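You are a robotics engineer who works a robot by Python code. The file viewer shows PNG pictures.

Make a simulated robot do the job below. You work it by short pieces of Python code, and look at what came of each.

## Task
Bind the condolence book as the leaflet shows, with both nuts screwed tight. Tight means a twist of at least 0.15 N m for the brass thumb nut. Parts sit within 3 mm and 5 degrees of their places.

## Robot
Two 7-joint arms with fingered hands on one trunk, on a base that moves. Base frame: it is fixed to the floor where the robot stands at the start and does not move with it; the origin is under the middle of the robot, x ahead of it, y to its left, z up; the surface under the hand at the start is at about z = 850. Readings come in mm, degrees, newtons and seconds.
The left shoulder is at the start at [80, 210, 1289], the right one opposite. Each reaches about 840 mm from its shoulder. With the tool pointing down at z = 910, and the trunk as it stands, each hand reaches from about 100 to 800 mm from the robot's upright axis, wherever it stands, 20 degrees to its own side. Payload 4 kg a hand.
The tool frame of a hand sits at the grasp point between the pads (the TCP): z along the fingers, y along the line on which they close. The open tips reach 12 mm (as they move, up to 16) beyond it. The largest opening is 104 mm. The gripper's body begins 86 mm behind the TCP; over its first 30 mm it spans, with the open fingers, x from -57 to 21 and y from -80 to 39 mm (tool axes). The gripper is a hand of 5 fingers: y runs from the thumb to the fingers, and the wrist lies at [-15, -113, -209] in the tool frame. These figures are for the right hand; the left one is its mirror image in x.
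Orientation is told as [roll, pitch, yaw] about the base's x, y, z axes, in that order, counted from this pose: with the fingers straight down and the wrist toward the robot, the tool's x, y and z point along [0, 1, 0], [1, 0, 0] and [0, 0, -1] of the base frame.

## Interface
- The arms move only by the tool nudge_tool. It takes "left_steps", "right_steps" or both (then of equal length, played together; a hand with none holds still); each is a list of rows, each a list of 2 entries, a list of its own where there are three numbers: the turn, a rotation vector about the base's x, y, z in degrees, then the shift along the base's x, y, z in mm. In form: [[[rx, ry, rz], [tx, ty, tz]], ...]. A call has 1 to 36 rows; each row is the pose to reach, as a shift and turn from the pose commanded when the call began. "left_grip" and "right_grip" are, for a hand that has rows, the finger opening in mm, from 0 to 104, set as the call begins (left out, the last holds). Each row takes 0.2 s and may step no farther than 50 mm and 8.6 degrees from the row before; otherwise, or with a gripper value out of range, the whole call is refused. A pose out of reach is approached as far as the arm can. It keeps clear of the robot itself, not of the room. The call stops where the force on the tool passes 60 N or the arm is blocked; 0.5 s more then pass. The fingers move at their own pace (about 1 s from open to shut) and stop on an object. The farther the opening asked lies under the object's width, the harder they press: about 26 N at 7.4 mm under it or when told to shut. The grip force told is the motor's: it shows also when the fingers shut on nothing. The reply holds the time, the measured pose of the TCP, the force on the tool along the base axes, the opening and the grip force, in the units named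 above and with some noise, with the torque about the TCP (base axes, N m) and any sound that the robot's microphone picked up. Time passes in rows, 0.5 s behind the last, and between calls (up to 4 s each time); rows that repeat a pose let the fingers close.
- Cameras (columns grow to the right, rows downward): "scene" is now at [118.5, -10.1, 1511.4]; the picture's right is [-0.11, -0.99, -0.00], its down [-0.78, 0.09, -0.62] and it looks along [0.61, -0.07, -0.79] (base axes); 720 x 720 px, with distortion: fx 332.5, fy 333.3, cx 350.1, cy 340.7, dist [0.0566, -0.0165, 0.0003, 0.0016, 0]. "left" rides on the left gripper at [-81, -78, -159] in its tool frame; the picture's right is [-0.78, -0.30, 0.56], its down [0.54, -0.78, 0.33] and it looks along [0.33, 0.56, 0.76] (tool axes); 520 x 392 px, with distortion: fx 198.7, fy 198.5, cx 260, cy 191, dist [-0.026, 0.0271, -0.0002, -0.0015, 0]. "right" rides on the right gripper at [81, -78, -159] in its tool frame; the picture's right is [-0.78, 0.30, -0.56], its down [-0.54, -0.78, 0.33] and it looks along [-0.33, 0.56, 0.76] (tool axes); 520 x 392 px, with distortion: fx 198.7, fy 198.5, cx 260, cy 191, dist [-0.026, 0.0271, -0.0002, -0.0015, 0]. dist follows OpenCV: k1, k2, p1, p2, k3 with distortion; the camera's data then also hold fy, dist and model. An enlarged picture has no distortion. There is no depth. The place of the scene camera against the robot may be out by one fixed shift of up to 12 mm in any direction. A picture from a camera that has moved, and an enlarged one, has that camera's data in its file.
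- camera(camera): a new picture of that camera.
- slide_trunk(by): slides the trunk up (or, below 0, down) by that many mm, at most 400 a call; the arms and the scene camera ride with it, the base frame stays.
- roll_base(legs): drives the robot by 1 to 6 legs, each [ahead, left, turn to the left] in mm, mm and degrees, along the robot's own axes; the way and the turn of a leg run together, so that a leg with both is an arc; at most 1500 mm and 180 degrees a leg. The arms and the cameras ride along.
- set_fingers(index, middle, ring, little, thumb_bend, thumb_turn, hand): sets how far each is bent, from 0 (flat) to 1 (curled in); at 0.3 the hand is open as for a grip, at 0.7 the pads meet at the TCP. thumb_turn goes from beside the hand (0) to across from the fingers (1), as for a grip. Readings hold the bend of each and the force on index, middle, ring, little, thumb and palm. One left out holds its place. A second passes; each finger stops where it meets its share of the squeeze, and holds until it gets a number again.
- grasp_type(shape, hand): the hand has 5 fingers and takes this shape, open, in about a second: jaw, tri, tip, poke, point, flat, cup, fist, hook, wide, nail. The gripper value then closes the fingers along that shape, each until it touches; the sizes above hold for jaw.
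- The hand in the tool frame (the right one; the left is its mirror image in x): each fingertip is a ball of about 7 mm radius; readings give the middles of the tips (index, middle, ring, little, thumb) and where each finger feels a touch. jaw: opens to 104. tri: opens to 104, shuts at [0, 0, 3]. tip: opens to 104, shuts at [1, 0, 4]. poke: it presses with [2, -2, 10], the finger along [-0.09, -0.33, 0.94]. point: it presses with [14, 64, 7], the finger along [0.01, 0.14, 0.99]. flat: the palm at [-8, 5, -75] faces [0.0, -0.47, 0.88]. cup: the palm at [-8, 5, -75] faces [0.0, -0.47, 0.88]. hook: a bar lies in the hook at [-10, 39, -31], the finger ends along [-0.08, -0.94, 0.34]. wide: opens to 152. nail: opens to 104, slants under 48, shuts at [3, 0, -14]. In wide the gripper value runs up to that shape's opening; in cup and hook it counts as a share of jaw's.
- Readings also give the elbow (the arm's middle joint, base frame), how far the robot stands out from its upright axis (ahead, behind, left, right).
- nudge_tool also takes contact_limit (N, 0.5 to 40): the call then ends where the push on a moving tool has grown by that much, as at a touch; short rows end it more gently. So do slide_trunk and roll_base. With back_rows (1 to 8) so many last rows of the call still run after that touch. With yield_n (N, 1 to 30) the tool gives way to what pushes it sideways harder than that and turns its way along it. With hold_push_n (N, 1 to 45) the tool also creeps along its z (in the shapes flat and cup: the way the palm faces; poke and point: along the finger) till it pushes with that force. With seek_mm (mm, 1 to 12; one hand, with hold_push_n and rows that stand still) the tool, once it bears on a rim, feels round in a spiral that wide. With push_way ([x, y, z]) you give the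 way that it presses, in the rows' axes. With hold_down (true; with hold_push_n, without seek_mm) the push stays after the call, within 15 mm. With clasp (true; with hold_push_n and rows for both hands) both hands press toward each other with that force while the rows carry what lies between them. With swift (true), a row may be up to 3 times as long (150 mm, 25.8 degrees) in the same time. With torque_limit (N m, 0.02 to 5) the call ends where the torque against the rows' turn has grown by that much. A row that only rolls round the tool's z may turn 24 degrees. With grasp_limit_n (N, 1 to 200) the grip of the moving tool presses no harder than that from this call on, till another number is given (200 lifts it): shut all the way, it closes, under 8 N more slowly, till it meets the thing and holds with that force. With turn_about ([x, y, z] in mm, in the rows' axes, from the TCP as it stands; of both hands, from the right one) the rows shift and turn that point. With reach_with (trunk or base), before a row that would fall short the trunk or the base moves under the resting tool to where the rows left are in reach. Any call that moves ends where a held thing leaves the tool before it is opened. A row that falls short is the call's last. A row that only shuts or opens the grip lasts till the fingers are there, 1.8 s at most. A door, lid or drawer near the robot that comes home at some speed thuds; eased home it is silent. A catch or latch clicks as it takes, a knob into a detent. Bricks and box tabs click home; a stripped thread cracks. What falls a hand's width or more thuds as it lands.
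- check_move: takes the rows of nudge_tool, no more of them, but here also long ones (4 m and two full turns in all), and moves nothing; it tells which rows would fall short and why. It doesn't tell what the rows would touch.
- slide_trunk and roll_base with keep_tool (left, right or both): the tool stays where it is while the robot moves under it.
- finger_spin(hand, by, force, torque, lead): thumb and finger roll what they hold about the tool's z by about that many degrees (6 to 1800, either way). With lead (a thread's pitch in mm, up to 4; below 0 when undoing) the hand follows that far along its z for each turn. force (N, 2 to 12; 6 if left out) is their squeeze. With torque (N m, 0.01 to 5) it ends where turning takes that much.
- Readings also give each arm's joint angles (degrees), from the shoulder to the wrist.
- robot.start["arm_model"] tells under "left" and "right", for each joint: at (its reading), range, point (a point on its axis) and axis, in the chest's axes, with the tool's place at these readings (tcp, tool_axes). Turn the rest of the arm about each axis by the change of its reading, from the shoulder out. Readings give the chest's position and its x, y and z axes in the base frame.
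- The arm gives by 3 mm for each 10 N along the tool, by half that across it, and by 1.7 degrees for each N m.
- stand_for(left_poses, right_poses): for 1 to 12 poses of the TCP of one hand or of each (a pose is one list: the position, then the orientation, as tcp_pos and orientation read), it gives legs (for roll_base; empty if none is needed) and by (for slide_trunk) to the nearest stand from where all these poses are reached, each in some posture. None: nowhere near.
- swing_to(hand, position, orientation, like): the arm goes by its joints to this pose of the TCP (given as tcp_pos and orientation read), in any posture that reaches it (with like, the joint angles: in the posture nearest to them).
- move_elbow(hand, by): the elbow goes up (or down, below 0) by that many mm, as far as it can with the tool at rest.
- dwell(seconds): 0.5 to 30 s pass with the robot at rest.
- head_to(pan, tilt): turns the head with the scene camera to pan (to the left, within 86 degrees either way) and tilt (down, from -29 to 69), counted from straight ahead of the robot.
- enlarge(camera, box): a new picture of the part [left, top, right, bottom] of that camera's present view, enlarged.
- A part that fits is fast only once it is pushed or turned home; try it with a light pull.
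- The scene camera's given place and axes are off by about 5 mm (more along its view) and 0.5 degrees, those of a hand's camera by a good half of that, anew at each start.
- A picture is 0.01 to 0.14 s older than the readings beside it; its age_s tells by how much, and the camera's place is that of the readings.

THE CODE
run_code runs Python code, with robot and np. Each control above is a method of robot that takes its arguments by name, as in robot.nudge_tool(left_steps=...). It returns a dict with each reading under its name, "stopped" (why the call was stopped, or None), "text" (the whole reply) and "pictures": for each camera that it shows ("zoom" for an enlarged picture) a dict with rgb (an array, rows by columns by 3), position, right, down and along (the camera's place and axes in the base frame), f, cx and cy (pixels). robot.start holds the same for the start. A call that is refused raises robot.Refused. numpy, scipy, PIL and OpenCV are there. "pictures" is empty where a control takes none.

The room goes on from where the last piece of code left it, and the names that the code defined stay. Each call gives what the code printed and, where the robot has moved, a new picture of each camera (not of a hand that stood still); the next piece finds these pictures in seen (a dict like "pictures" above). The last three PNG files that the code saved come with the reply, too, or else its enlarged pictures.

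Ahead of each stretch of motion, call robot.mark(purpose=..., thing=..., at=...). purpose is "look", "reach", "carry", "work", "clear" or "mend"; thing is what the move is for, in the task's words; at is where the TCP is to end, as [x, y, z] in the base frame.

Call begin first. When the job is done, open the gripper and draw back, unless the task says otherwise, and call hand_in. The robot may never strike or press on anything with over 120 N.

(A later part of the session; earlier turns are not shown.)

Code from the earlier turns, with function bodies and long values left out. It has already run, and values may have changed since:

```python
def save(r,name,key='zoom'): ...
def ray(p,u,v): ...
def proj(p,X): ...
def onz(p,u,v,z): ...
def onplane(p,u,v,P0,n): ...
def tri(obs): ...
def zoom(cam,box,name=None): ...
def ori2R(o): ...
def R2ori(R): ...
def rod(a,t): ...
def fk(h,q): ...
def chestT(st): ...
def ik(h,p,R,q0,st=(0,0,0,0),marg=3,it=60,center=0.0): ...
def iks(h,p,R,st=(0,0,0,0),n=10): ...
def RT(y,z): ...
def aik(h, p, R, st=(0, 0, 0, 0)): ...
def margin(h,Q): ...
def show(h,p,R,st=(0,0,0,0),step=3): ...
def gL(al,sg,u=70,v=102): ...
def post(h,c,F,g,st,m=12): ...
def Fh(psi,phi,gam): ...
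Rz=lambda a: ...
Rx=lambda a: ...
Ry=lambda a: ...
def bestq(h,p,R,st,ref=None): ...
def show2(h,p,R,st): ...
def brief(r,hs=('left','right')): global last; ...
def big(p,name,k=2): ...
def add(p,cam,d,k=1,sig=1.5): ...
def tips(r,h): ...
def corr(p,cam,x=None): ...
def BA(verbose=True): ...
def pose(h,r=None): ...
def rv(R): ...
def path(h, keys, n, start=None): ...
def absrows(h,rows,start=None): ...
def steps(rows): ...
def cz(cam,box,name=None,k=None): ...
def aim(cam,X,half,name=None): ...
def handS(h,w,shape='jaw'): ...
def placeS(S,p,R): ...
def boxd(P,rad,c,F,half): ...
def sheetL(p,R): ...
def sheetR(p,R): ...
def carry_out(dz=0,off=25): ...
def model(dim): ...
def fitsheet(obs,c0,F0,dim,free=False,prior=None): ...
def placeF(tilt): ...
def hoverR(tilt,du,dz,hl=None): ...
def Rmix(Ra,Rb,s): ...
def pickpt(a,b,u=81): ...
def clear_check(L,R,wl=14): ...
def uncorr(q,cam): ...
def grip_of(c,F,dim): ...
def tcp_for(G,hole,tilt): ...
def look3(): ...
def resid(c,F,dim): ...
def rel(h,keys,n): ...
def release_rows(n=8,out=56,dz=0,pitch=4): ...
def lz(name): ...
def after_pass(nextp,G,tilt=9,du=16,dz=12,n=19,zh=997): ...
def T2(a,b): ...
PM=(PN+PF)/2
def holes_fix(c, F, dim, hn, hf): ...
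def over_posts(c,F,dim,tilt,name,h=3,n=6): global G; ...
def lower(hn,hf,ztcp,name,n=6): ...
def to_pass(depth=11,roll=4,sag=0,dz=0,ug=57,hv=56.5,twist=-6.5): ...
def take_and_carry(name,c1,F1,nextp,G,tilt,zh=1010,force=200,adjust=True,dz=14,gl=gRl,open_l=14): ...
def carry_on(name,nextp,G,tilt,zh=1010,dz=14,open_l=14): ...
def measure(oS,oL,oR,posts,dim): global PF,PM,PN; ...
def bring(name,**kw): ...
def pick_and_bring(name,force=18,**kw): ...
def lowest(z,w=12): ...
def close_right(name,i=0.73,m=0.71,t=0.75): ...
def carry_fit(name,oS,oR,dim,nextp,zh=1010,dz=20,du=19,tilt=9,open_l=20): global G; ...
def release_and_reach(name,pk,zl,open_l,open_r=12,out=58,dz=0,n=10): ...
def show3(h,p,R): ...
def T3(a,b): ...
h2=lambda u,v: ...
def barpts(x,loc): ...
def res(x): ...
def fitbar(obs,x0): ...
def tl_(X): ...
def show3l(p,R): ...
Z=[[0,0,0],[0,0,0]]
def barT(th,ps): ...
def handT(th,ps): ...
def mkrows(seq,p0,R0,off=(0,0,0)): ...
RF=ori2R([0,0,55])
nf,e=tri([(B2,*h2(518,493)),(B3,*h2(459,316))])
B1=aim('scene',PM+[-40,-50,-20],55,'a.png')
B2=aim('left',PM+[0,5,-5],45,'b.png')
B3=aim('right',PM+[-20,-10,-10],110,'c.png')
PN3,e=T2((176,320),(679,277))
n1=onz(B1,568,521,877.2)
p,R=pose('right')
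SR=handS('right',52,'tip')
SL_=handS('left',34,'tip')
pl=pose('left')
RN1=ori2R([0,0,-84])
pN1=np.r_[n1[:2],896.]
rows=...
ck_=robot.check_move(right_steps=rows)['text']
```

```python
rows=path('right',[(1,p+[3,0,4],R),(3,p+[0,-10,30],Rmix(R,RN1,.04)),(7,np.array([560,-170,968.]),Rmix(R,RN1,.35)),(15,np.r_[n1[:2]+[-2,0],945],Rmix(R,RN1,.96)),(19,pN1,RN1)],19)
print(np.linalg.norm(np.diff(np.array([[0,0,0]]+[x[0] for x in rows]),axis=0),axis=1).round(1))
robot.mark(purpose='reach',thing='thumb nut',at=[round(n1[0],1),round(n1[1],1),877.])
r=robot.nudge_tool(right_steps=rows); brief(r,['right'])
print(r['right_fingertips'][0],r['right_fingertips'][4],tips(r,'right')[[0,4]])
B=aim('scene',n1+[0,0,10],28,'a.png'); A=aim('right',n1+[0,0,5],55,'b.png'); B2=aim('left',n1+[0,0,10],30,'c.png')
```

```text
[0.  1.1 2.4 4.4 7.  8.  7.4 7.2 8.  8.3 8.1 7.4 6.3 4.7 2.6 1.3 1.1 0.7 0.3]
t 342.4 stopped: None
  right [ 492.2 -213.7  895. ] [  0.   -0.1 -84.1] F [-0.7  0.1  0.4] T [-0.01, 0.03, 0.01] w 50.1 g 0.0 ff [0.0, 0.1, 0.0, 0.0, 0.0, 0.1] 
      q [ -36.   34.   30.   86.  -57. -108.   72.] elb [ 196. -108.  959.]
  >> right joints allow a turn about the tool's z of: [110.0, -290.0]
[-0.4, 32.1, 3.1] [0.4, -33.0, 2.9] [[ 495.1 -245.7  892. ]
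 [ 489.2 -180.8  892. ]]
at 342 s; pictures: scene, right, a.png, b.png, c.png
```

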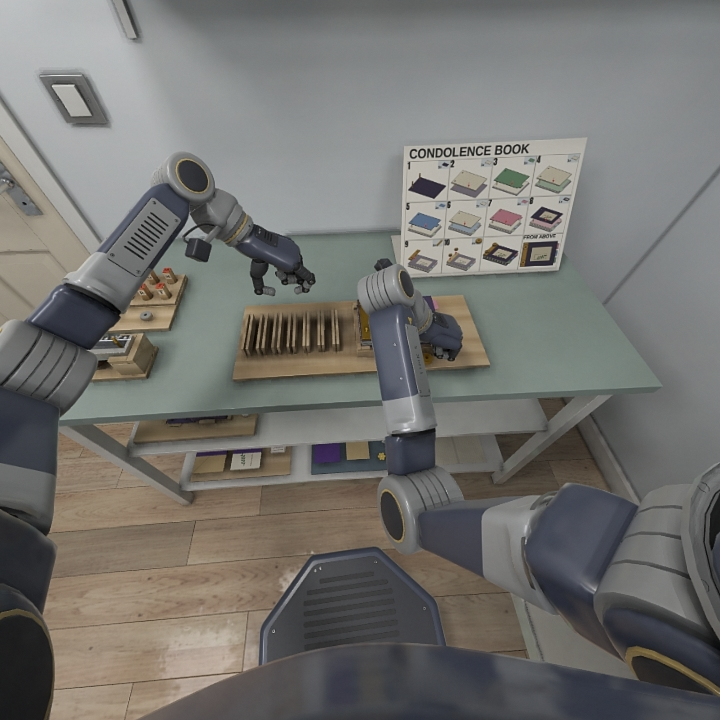

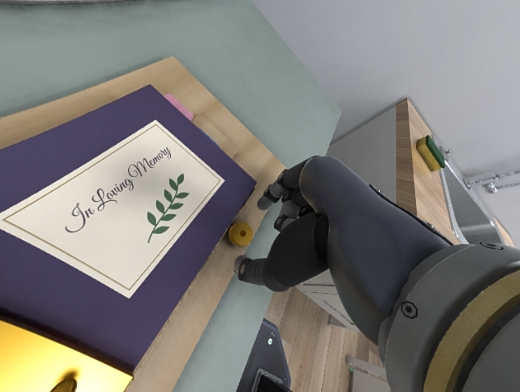

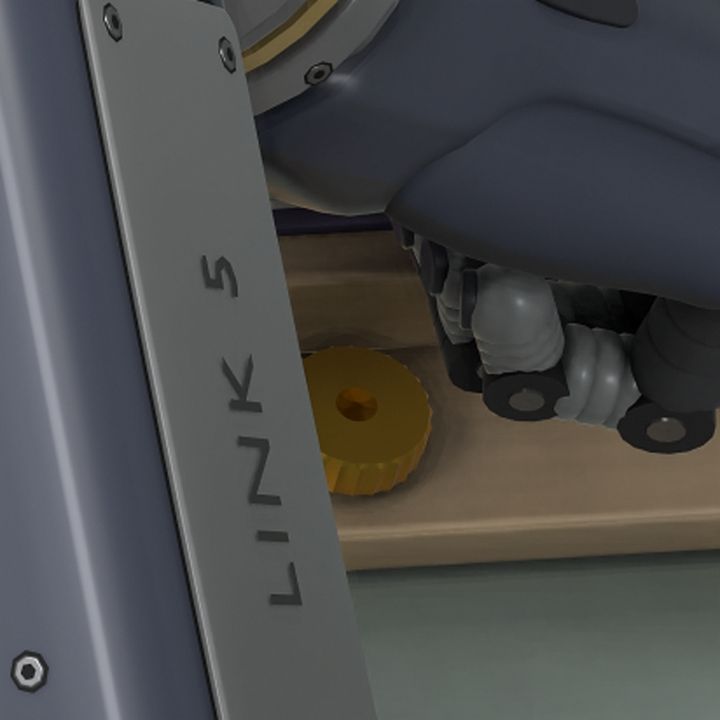

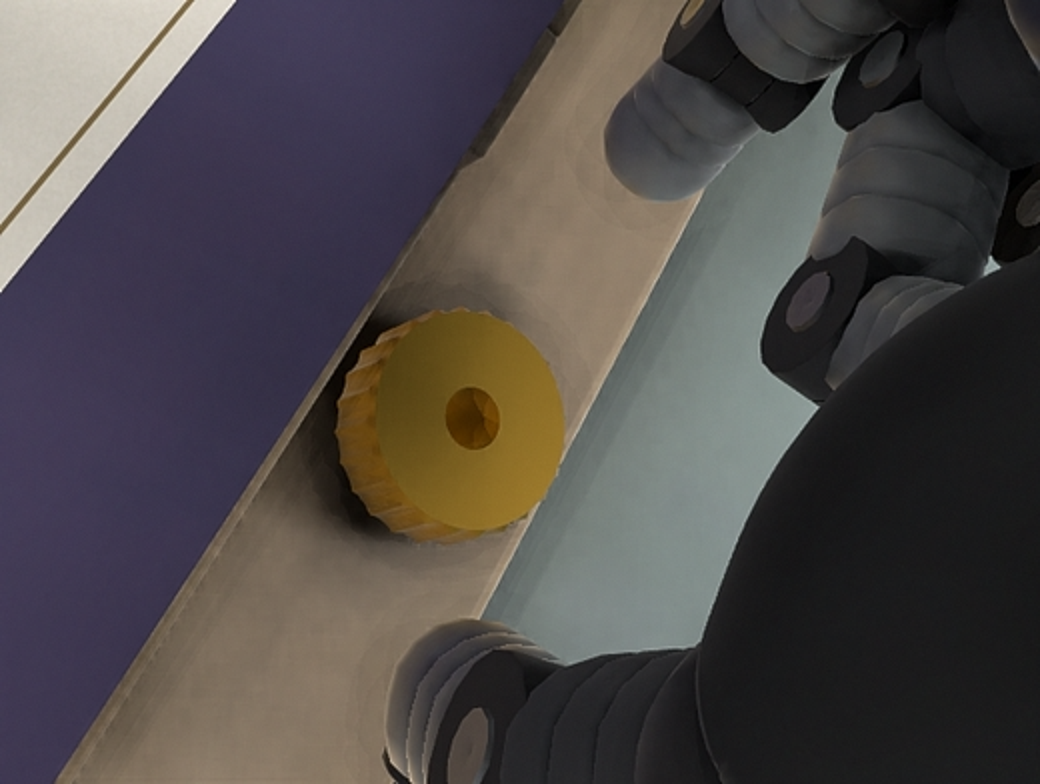

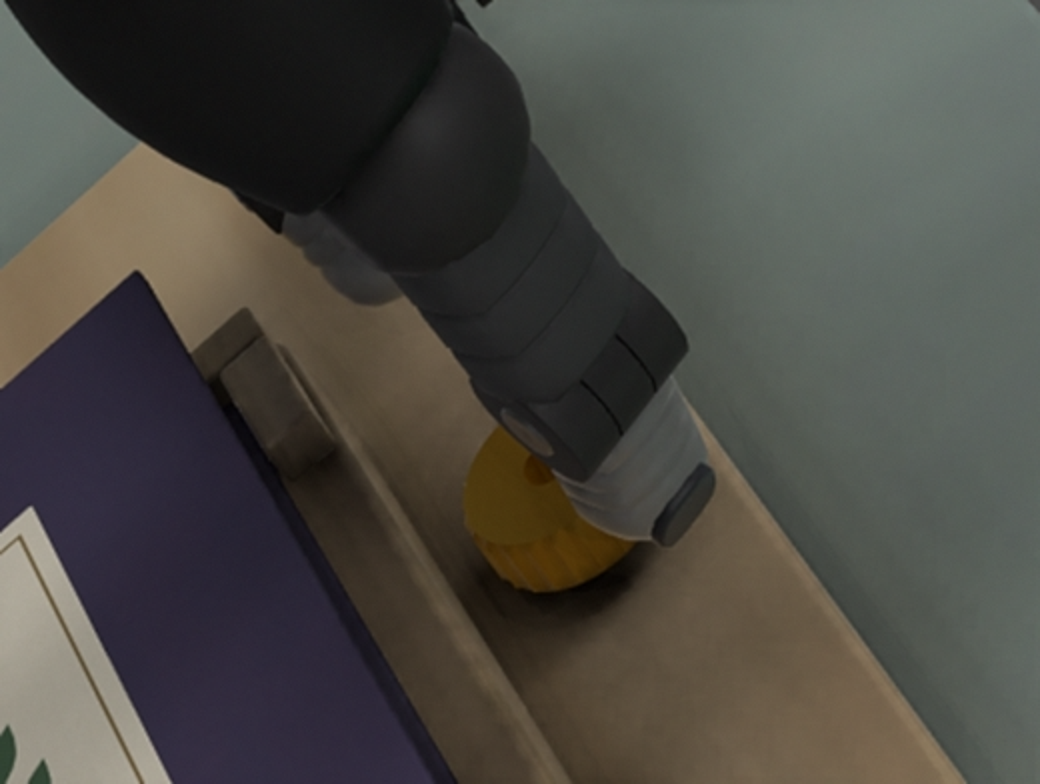

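```python
p,R=pose('right')
nt,e=tri([(B,357,404),(A,*h2(472,418))]); print('nut top',nt,e,tl_(nt))
print('scene+left',tri([(B,357,404),(B2,*h2(546,467))]))
for z in (875,876.5,878): print(z,tl_(onz(A,*h2(472,418),z)),np.linalg.norm(onz(A,*h2(458,311),z)-onz(A,*h2(485,529),z)).round(1))
tgt=nt-R@np.array([0.2,-0.8,0]); tgt[2]=876.9; d=tgt-p; print(d)
rows=[[[0,0,0],(d*[g,g,f]).round(2).tolist()] for g,f in ((.7,.15),(1,.45),(1,.8),(1,1))]
print(robot.check_move(right_steps=rows)['text'])
```

```text
nut top [ 494.9 -213.3  874.8] [1.7, 1.7] [ 2.8 -0.2 20.2]
scene+left (array([ 495.1, -214.9,  876.1]), [0.5, 0.5])
875 [ 3.2 -2.1 20. ] 23.5
876.5 [ 3.8 -2.8 18.5] 23.4
878 [ 4.4 -3.4 17. ] 23.2
[  2.6  -0.4 -18.1]
every row is in reach
right fingertips at the last pose, as now bent (base frame): [[499.0, -246.0, 874.0], [486.0, -212.0, 924.0], [470.0, -210.0, 933.0], [458.0, -210.0, 939.0], [492.0, -182.0, 874.0]]
at 342 s; pictures: scene
```

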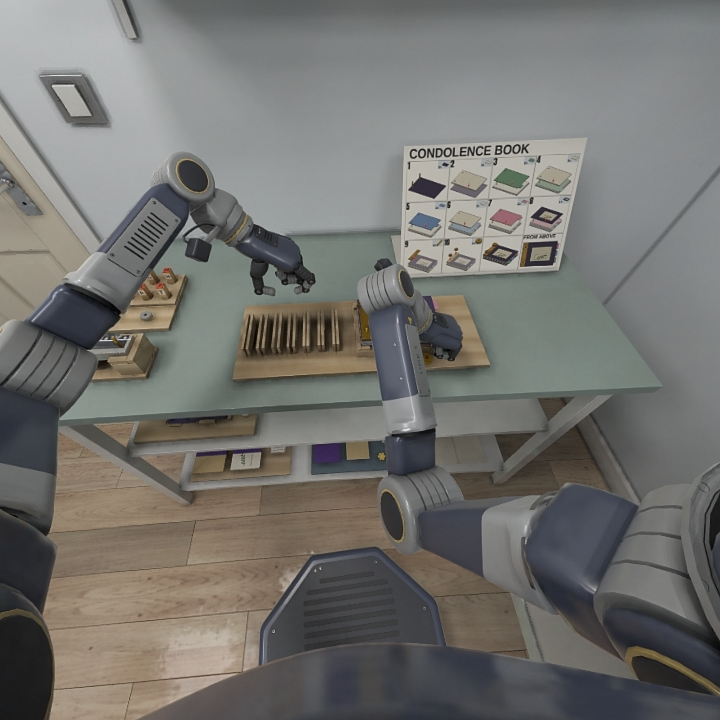

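```python
d=np.array([3.8,2.7,-17.8])
rows=[[[0,0,0],(d*[g,g,f]).round(2).tolist()] for g,f in ((.7,.15),(1,.45),(1,.75),(1,1))]
r=robot.nudge_tool(right_steps=rows,right_grip=36,contact_limit=3); brief(r,['right'])
print(r['right_fingertips'][0],r['right_fingertips'][4],tips(r,'right')[[0,4]])
p,R=pose('right')
A=aim('right',p,45,'a.png'); B2=aim('left',n1+[0,0,5],30,'b.png')
print((proj(A,[p+R@np.array(x) for x in ([0,-0.7,0],[-0.3,-0.6,0.2])])*2).round())
```

```text
t 343.8 stopped: None
  right [ 496.  -211.2  877.1] [  0.   -0.1 -84. ] F [-0.1 -0.4 -0.2] T [0.01, -0.01, -0.04] w 37.0 g 0.1 ff [0.1, 0.0, 0.0, 0.0, 0.1, 0.0] 
      q [ -36.   33.   30.   83.  -56. -106.   75.] elb [ 196. -112.  959.]
  >> right joints allow a turn about the tool's z of: [110.0, -280.0]
[-0.5, 23.8, 4.1] [0.2, -26.1, 2.9] [[ 498.  -234.9  873. ]
 [ 493.5 -185.2  874.2]]
[[520. 405.]
 [521. 406.]]
at 344 s; pictures: scene, right, a.png, b.png
```

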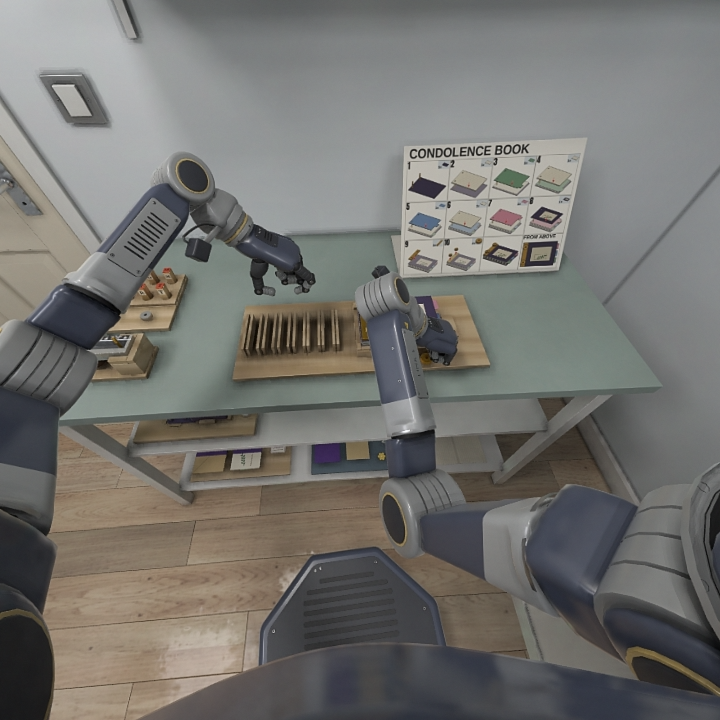

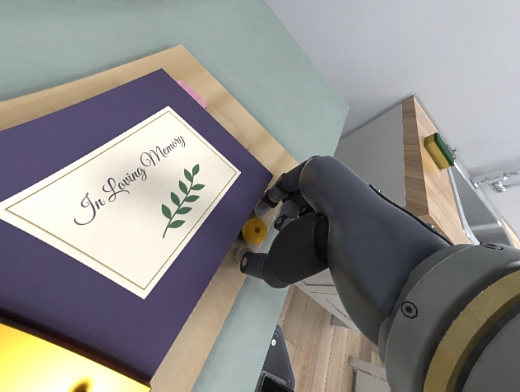

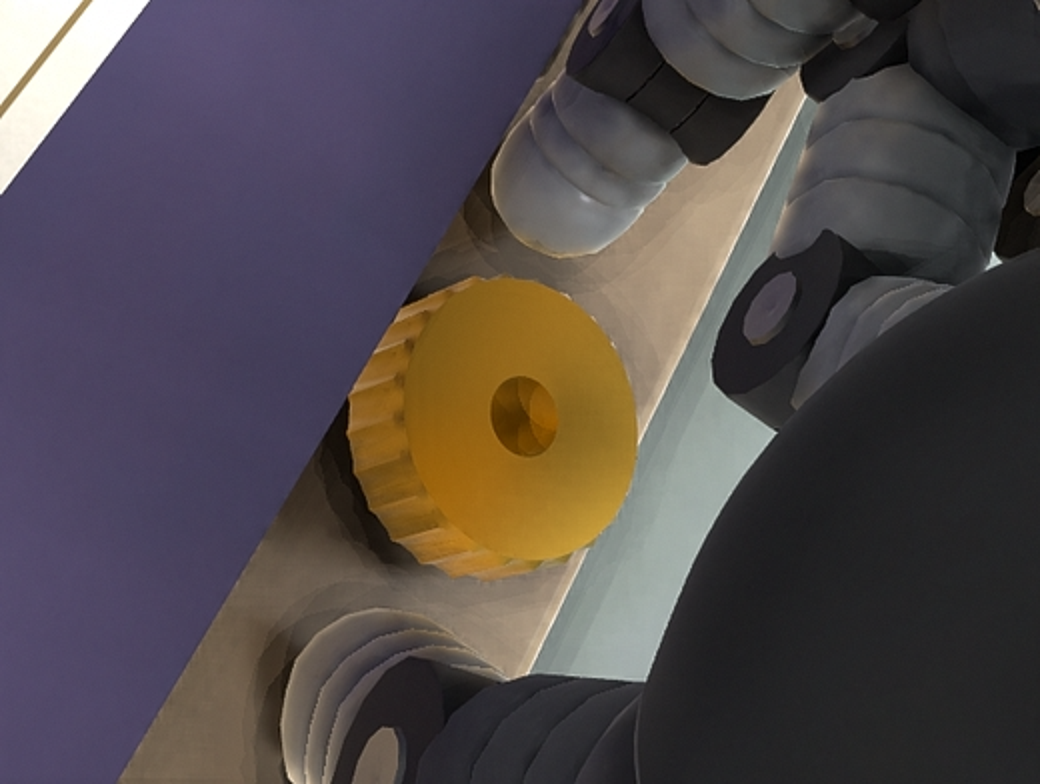

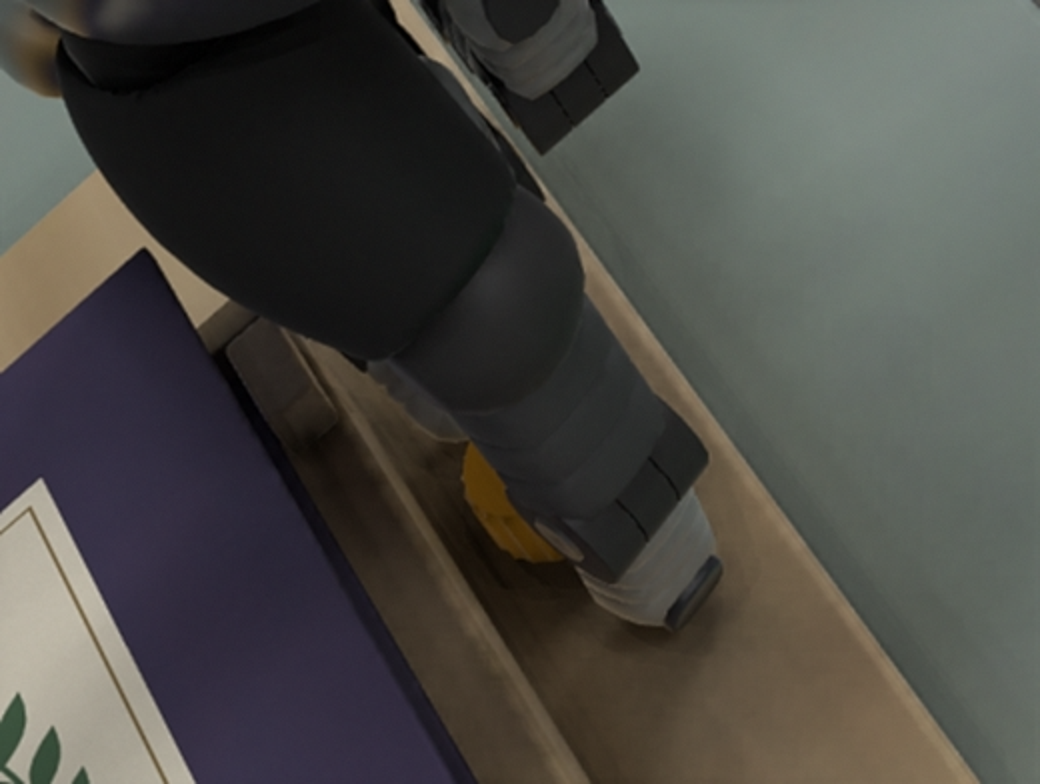

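```python
r=robot.nudge_tool(right_steps=[Z],right_grip=0,grasp_limit_n=8); brief(r,['right'])
print(r['right_fingertips'][0],r['right_fingertips'][4]); print([l for l in r['text'].split('\n') if 'right_touch' in l])
p,R=pose('right'); pNn_=np.array([549.0,-93.1,941.5])
rows=path('right',[(2,p+[-1,0,12],R),(5,p+[-4,0,62],Rmix(R,RF,.06)),(14,np.array([515,-160,952.]),Rmix(R,RF,.58)),(20,pNn_+[-4,-8,7],Rmix(R,RF,.93)),(23,pNn_,RF)],23)
print(np.linalg.norm(np.diff(np.array([[0,0,0]]+[x[0] for x in rows]),axis=0),axis=1).round(1),rows[-1])
SR=handS('right',24,'tip')
print([round(float((np.linalg.norm(placeS(SR,*a)[0][:,None]-placeS(SL_,*pl)[0][None],axis=2)-SR[:,3][:,None]-SL_[:,3][None]).min())) for a in absrows('right',rows)])
print(robot.check_move(right_steps=rows)['text'])
A=aim('right',p,45,'a.png')
```

```text
t 345.4 stopped: None
  right [ 496.  -211.2  877.4] [  0.   -0.1 -84. ] F [0.5 0.1 0.5] T [0.01, 0.01, 0.01] w 23.3 g 3.7 ff [5.2, 0.0, 0.0, 0.0, 5.1, 0.0] 
      q [ -36.   33.   30.   83.  -56. -106.   75.] elb [ 196. -112.  959.]
  >> right joints allow a turn about the tool's z of: [110.0, -280.0]
[0.8, 15.7, 2.2] [-0.8, -18.1, 1.7]
['right_touch: [[-0.1, 12.7, 2.8], -, -, -, [-2.3, -12.6, 3.0]]']
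[0.  0.  1.3 3.2 3.9 4.7 6.3 7.5 8.4 9.1 9.4 9.4 9.1 8.5 8.6 9.2 9.2 8.6 7.4 5.6 4.5 3.7 1.5] [[0.032, 0.125, 139.0], [53.0, 118.1, 64.1]]
[117, 119, 121, 120, 118, 115, 110, 107, 106, 108, 114, 123, 132, 141, 148, 141, 125, 110, 99, 91, 87, 83, 82]
every row is in reach
right fingertips at the last pose, as now bent (base frame): [[558.0, -80.0, 939.0], [555.0, -102.0, 995.0], [566.0, -113.0, 1003.0], [574.0, -121.0, 1008.0], [539.0, -108.0, 940.0]]
at 345 s; pictures: scene, right, a.png
```

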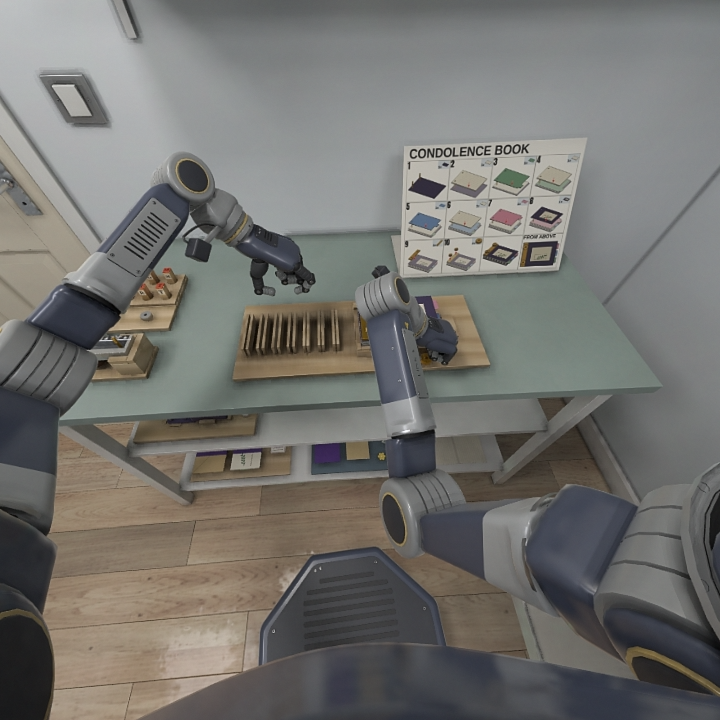

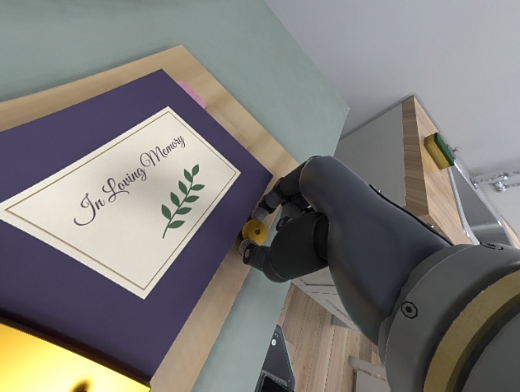

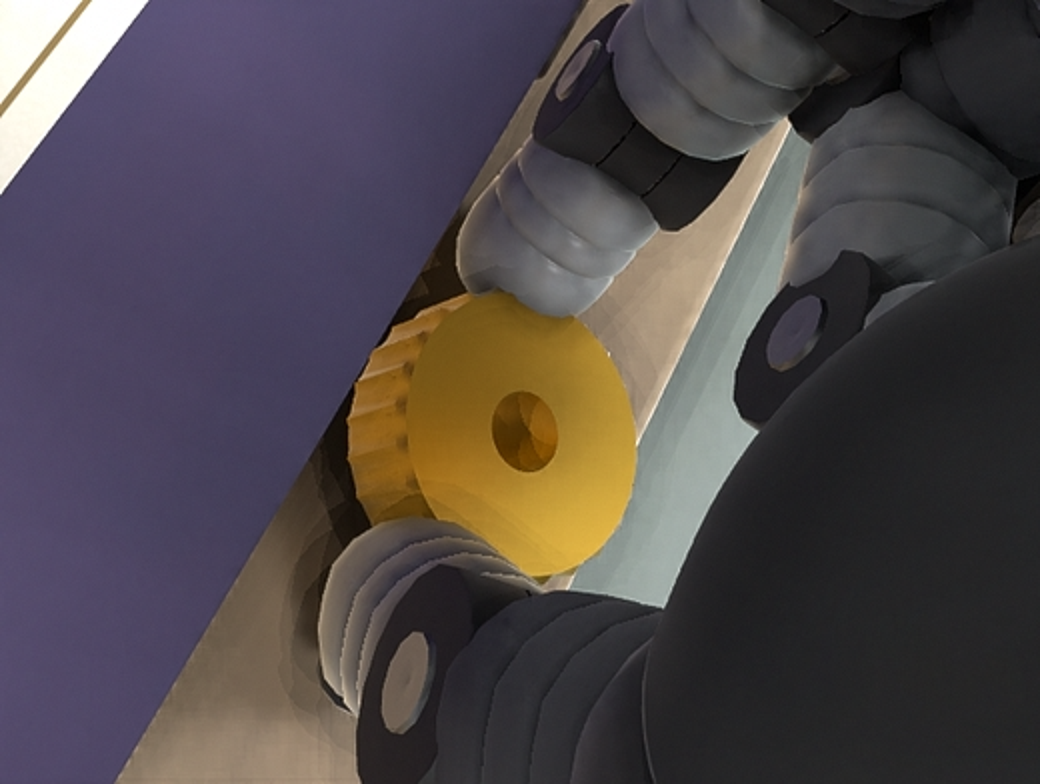

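```python
robot.mark(purpose='carry',thing='thumb nut',at=pNn_.tolist())
r=robot.nudge_tool(right_steps=[Z,[[0,0,0],[-0.3,0,4]],[[0,0,0],[-1,0,12]]]); brief(r,['right'])
print(r['right_fingertips'][0],r['right_fingertips'][4]); print([l for l in r['text'].split('\n') if 'right_touch' in l])
p,R=pose('right'); A=aim('right',p,45,'a.png'); B=aim('scene',p,20,'b.png')
```

```text
t 346.5 stopped: None
  right [ 493.9 -211.8  890.2] [  0.   -0.1 -84. ] F [ 0.6 -0.4 -0.8] T [0.01, -0.02, 0.0] w 24.5 g 3.9 ff [2.8, 0.1, 0.1, 0.0, 2.6, 0.1] 
      q [ -36.   34.   30.   84.  -57. -107.   73.] elb [ 200. -109.  961.]
  >> right joints allow a turn about the tool's z of: [110.0, -290.0]
[0.1, 17.7, 4.1] [1.1, -18.1, 2.1]
['right_touch: [[-0.7, 12.0, 4.0], -, -, -, [-1.6, -11.9, 3.6]]']
at 346 s; pictures: scene, right, a.png, b.png
```

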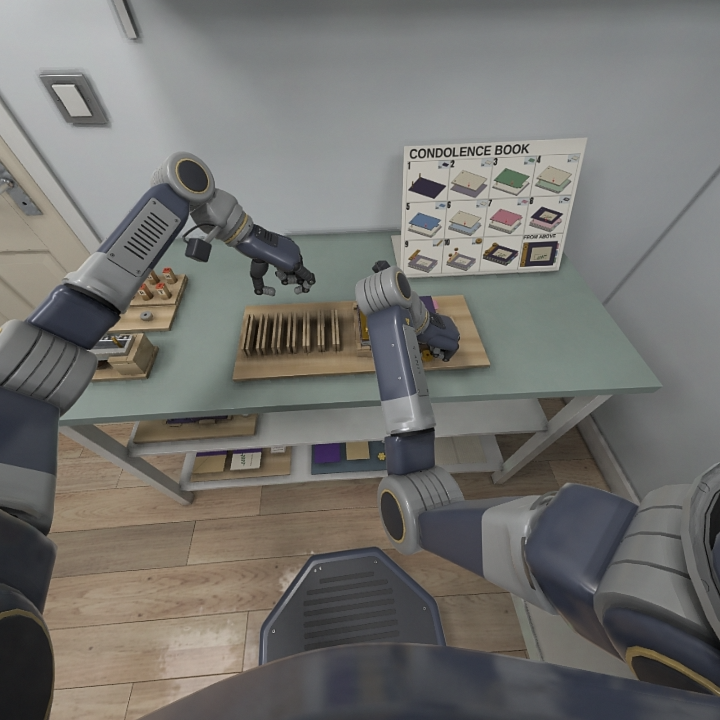

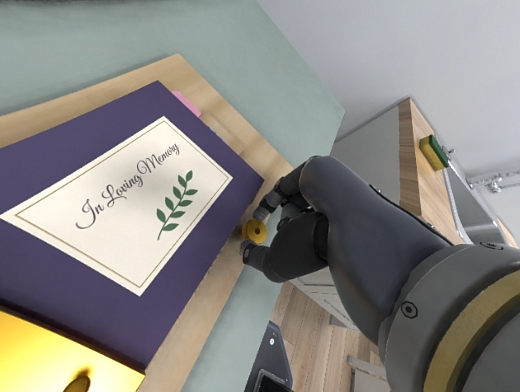

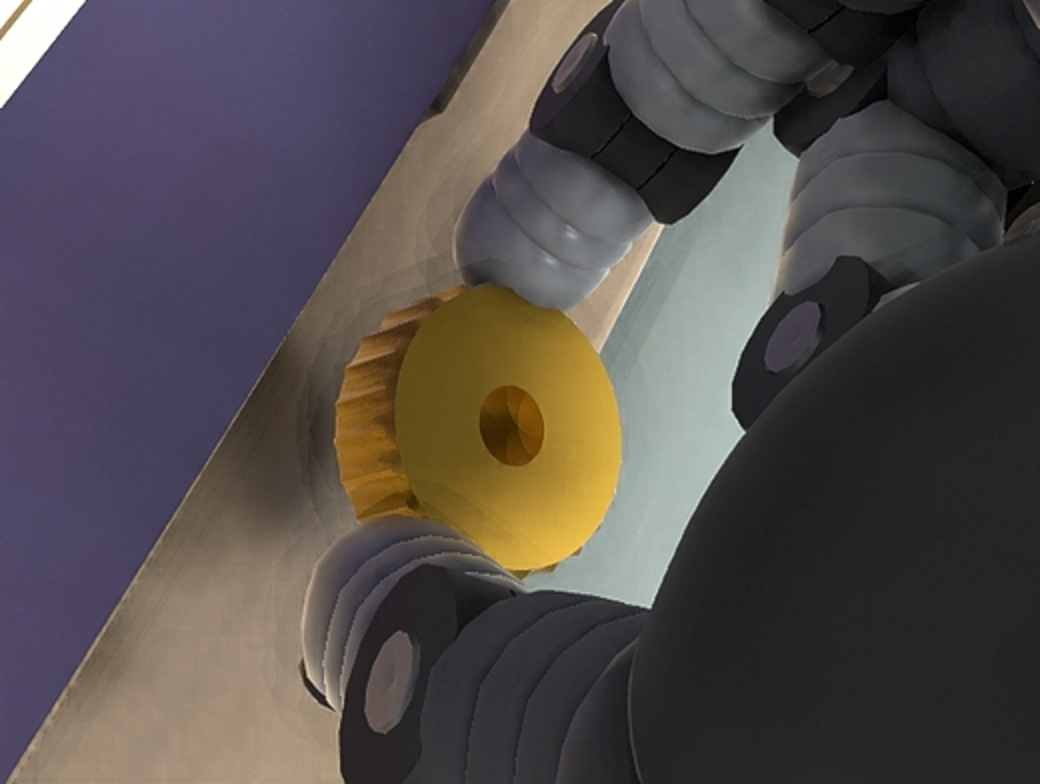

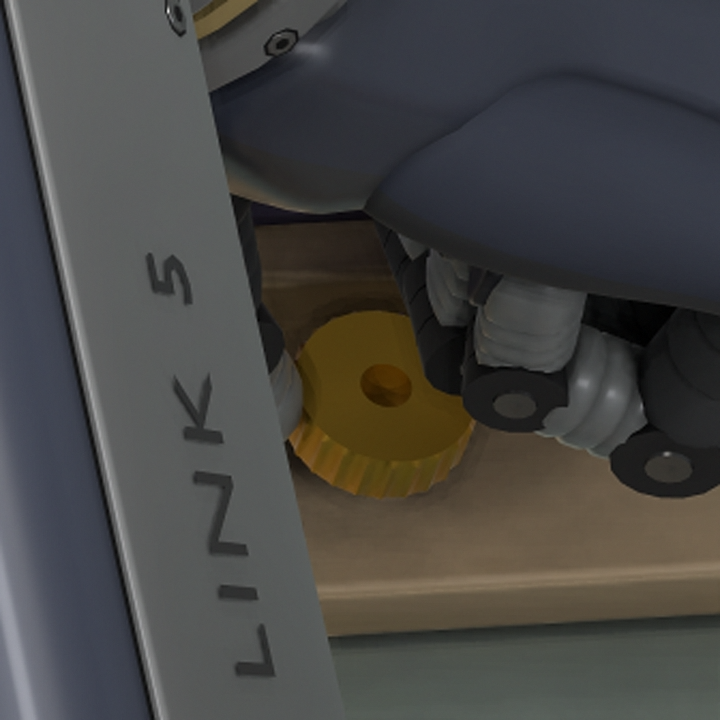

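```python
r=robot.nudge_tool(right_steps=[Z],right_grip=10,grasp_limit_n=9); brief(r,['right'])
print(r['right_fingertips'][0],r['right_fingertips'][4]); print([l for l in r['text'].split('\n') if 'right_touch' in l])
p,R=pose('right'); A=aim('right',p,45,'a.png'); B=aim('scene',p,20,'b.png')
```

```text
t 347.1 stopped: None
  right [ 493.9 -211.9  889.9] [  0.   -0.1 -84. ] F [-0.2  0.1 -0.9] T [-0.02, -0.02, -0.02] w 24.1 g 4.3 ff [2.7, 0.1, 0.0, 0.0, 2.6, 0.0] 
      q [ -36.   34.   30.   84.  -57. -107.   73.] elb [ 200. -109.  961.]
  >> right joints allow a turn about the tool's z of: [110.0, -290.0]
[0.1, 17.7, 4.1] [1.1, -18.1, 2.1]
['right_touch: [[0.3, 12.3, 3.7], -, -, -, [-0.7, -11.9, 2.8]]']
at 347 s; pictures: scene, a.png, b.png
```

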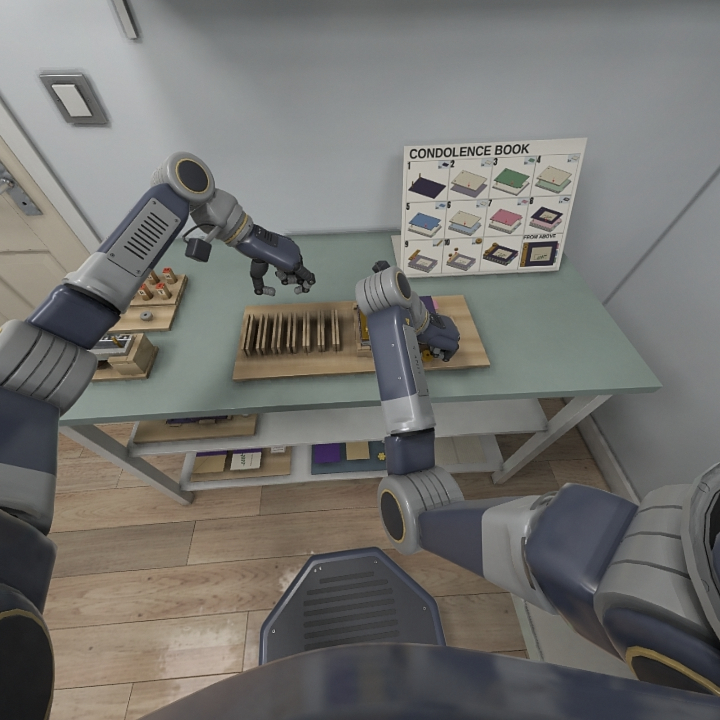

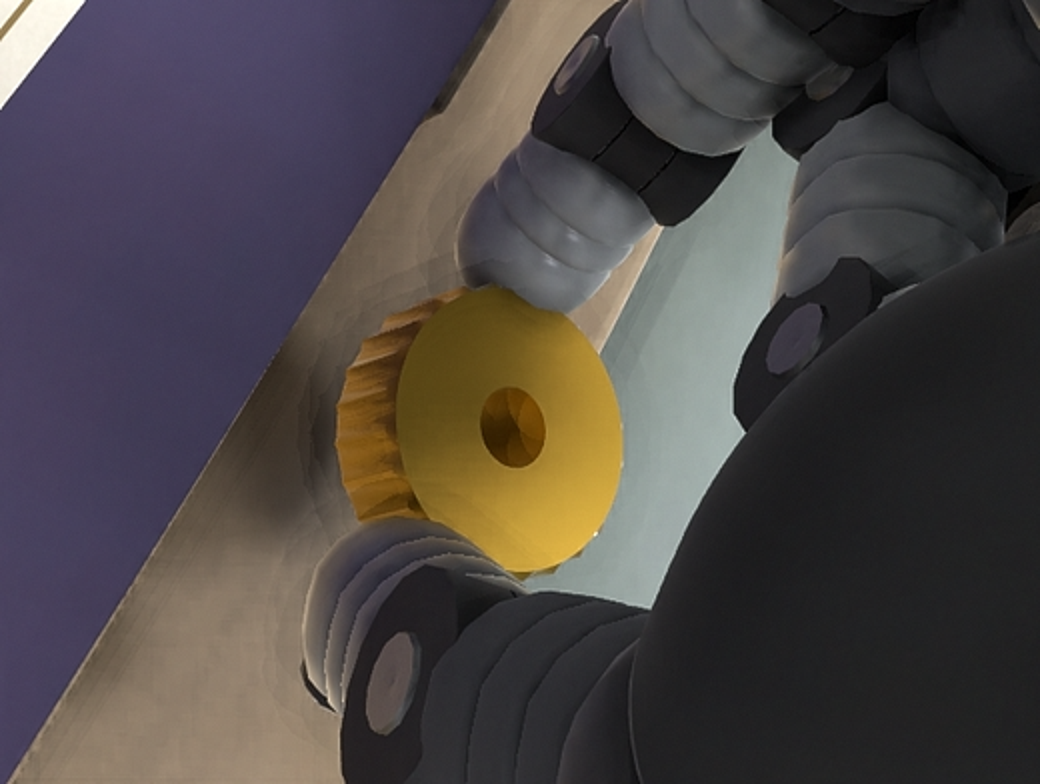

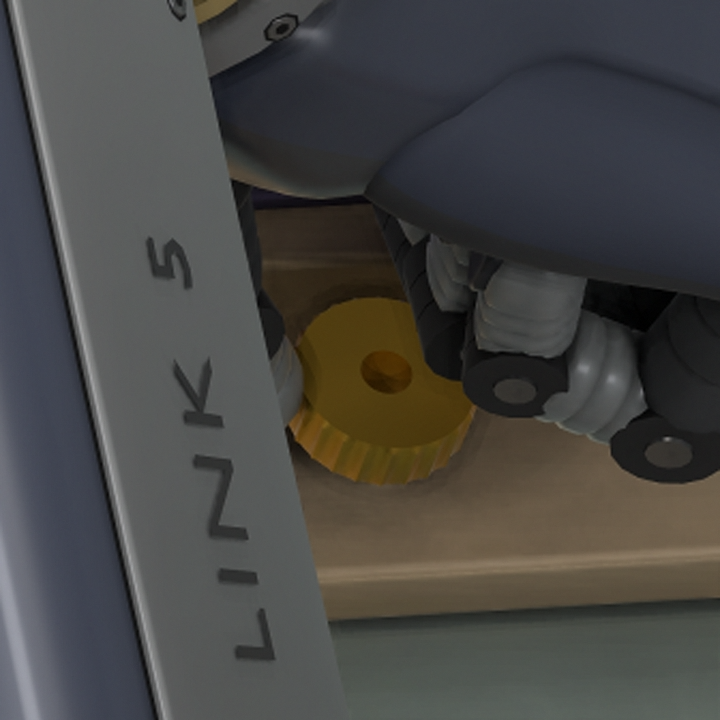

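```python
p,R=pose('right'); pNn_=np.array([548.6,-92.6,941.5])
rows=path('right',[(4,p+[-3,0,48],Rmix(R,RF,.07)),(13,np.array([520,-158,946.]),Rmix(R,RF,.55)),(20,pNn_+[-4,-8,5],Rmix(R,RF,.92)),(23,pNn_,RF)],23)
dd=np.linalg.norm(np.diff(np.array([[0,0,0]]+[x[0] for x in rows]),axis=0),axis=1); print(dd.round(1))
ck_=robot.check_move(right_steps=rows)['text']; print(ck_)
if dd.max()<8.55 and 'every row is in reach' in ck_:
    robot.mark(purpose='carry',thing='thumb nut',at=pNn_.tolist())
    r=robot.nudge_tool(right_steps=rows); brief(r,['right'])
    print(r['right_fingertips'][0],r['right_fingertips'][4]); print([l for l in r['text'].split('\n') if 'right_touch' in l])
    cN=np.array([551,-93,932.])
    B1=aim('scene',cN,20,'a.png'); B2=aim('left',cN,30,'b.png'); B3=aim('right',cN,45,'c.png')
```

```text
[0.9 2.3 3.1 3.5 4.3 5.8 6.9 7.8 8.4 8.7 8.7 8.4 7.8 7.7 8.1 8.2 8.  7.4 6.6 5.4 5.  4.3 1.8]
every row is in reach
right fingertips at the last pose, as now bent (base frame): [[560.0, -78.0, 937.0], [555.0, -100.0, 996.0], [568.0, -111.0, 1004.0], [576.0, -119.0, 1009.0], [539.0, -106.0, 939.0]]
at 347 s; pictures: scene
```

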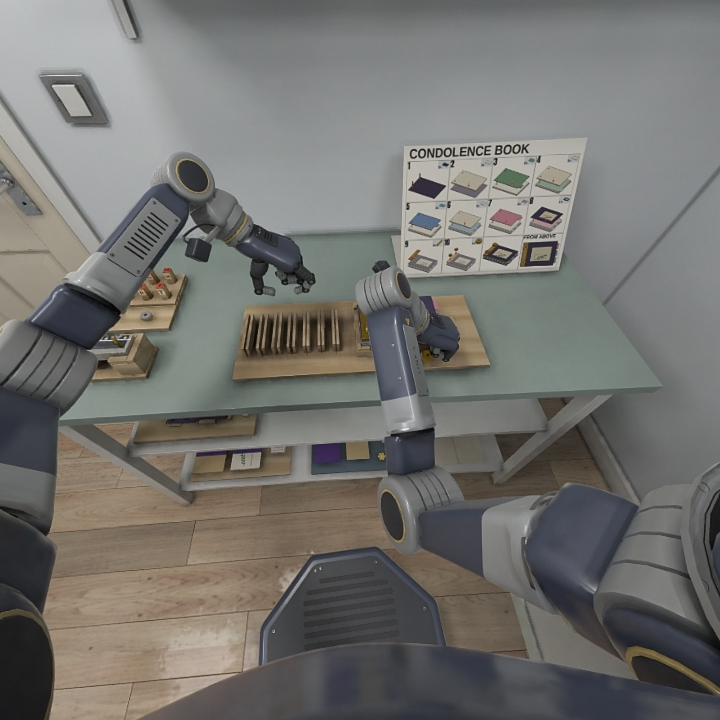

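```python
rows=path('right',[(4,p+[-3,0,48],Rmix(R,RF,.07)),(14,np.array([520,-158,946.]),Rmix(R,RF,.57)),(21,pNn_+[-4,-8,5],Rmix(R,RF,.93)),(24,pNn_,RF)],24)
dd=np.linalg.norm(np.diff(np.array([[0,0,0]]+[x[0] for x in rows]),axis=0),axis=1); print(dd.round(1))
if dd.max()<8.55:
    robot.mark(purpose='carry',thing='thumb nut',at=pNn_.tolist())
    r=robot.nudge_tool(right_steps=rows); brief(r,['right'])
    print(r['right_fingertips'][0],r['right_fingertips'][4]); print([l for l in r['text'].split('\n') if 'right_touch' in l])
    cN=np.array([551,-93,932.])
    B1=aim('scene',cN,20,'a.png'); B2=aim('left',cN,30,'b.png'); B3=aim('right',cN,45,'c.png')
```

```text
[0.9 2.3 3.1 3.4 4.  5.2 6.2 7.  7.6 8.  8.1 8.1 7.8 7.4 7.4 8.  8.1 7.9 7.3 6.3 5.  4.4 3.7 1.6]
t 352.4 stopped: None
  right [551.1 -91.  941.8] [ 0.   0.3 55. ] F [ 0.7  0.2 -1.1] T [0.03, 0.01, -0.01] w 22.7 g 3.8 ff [3.4, 0.0, 0.0, 0.0, 3.3, 0.1] 
      q [ -19.   42.   25.   84.   15. -101.  -53.] elb [ 254. -144.  981.]
  >> right joints allow a turn about the tool's z of: [190.0, -100.0]
[0.1, 17.7, 4.1] [0.5, -17.6, 2.3]
['right_touch: [[-1.3, 12.6, 4.1], -, -, -, [-1.8, -13.4, 2.9]]']
at 352 s; pictures: scene, right, a.png, b.png, c.png
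```

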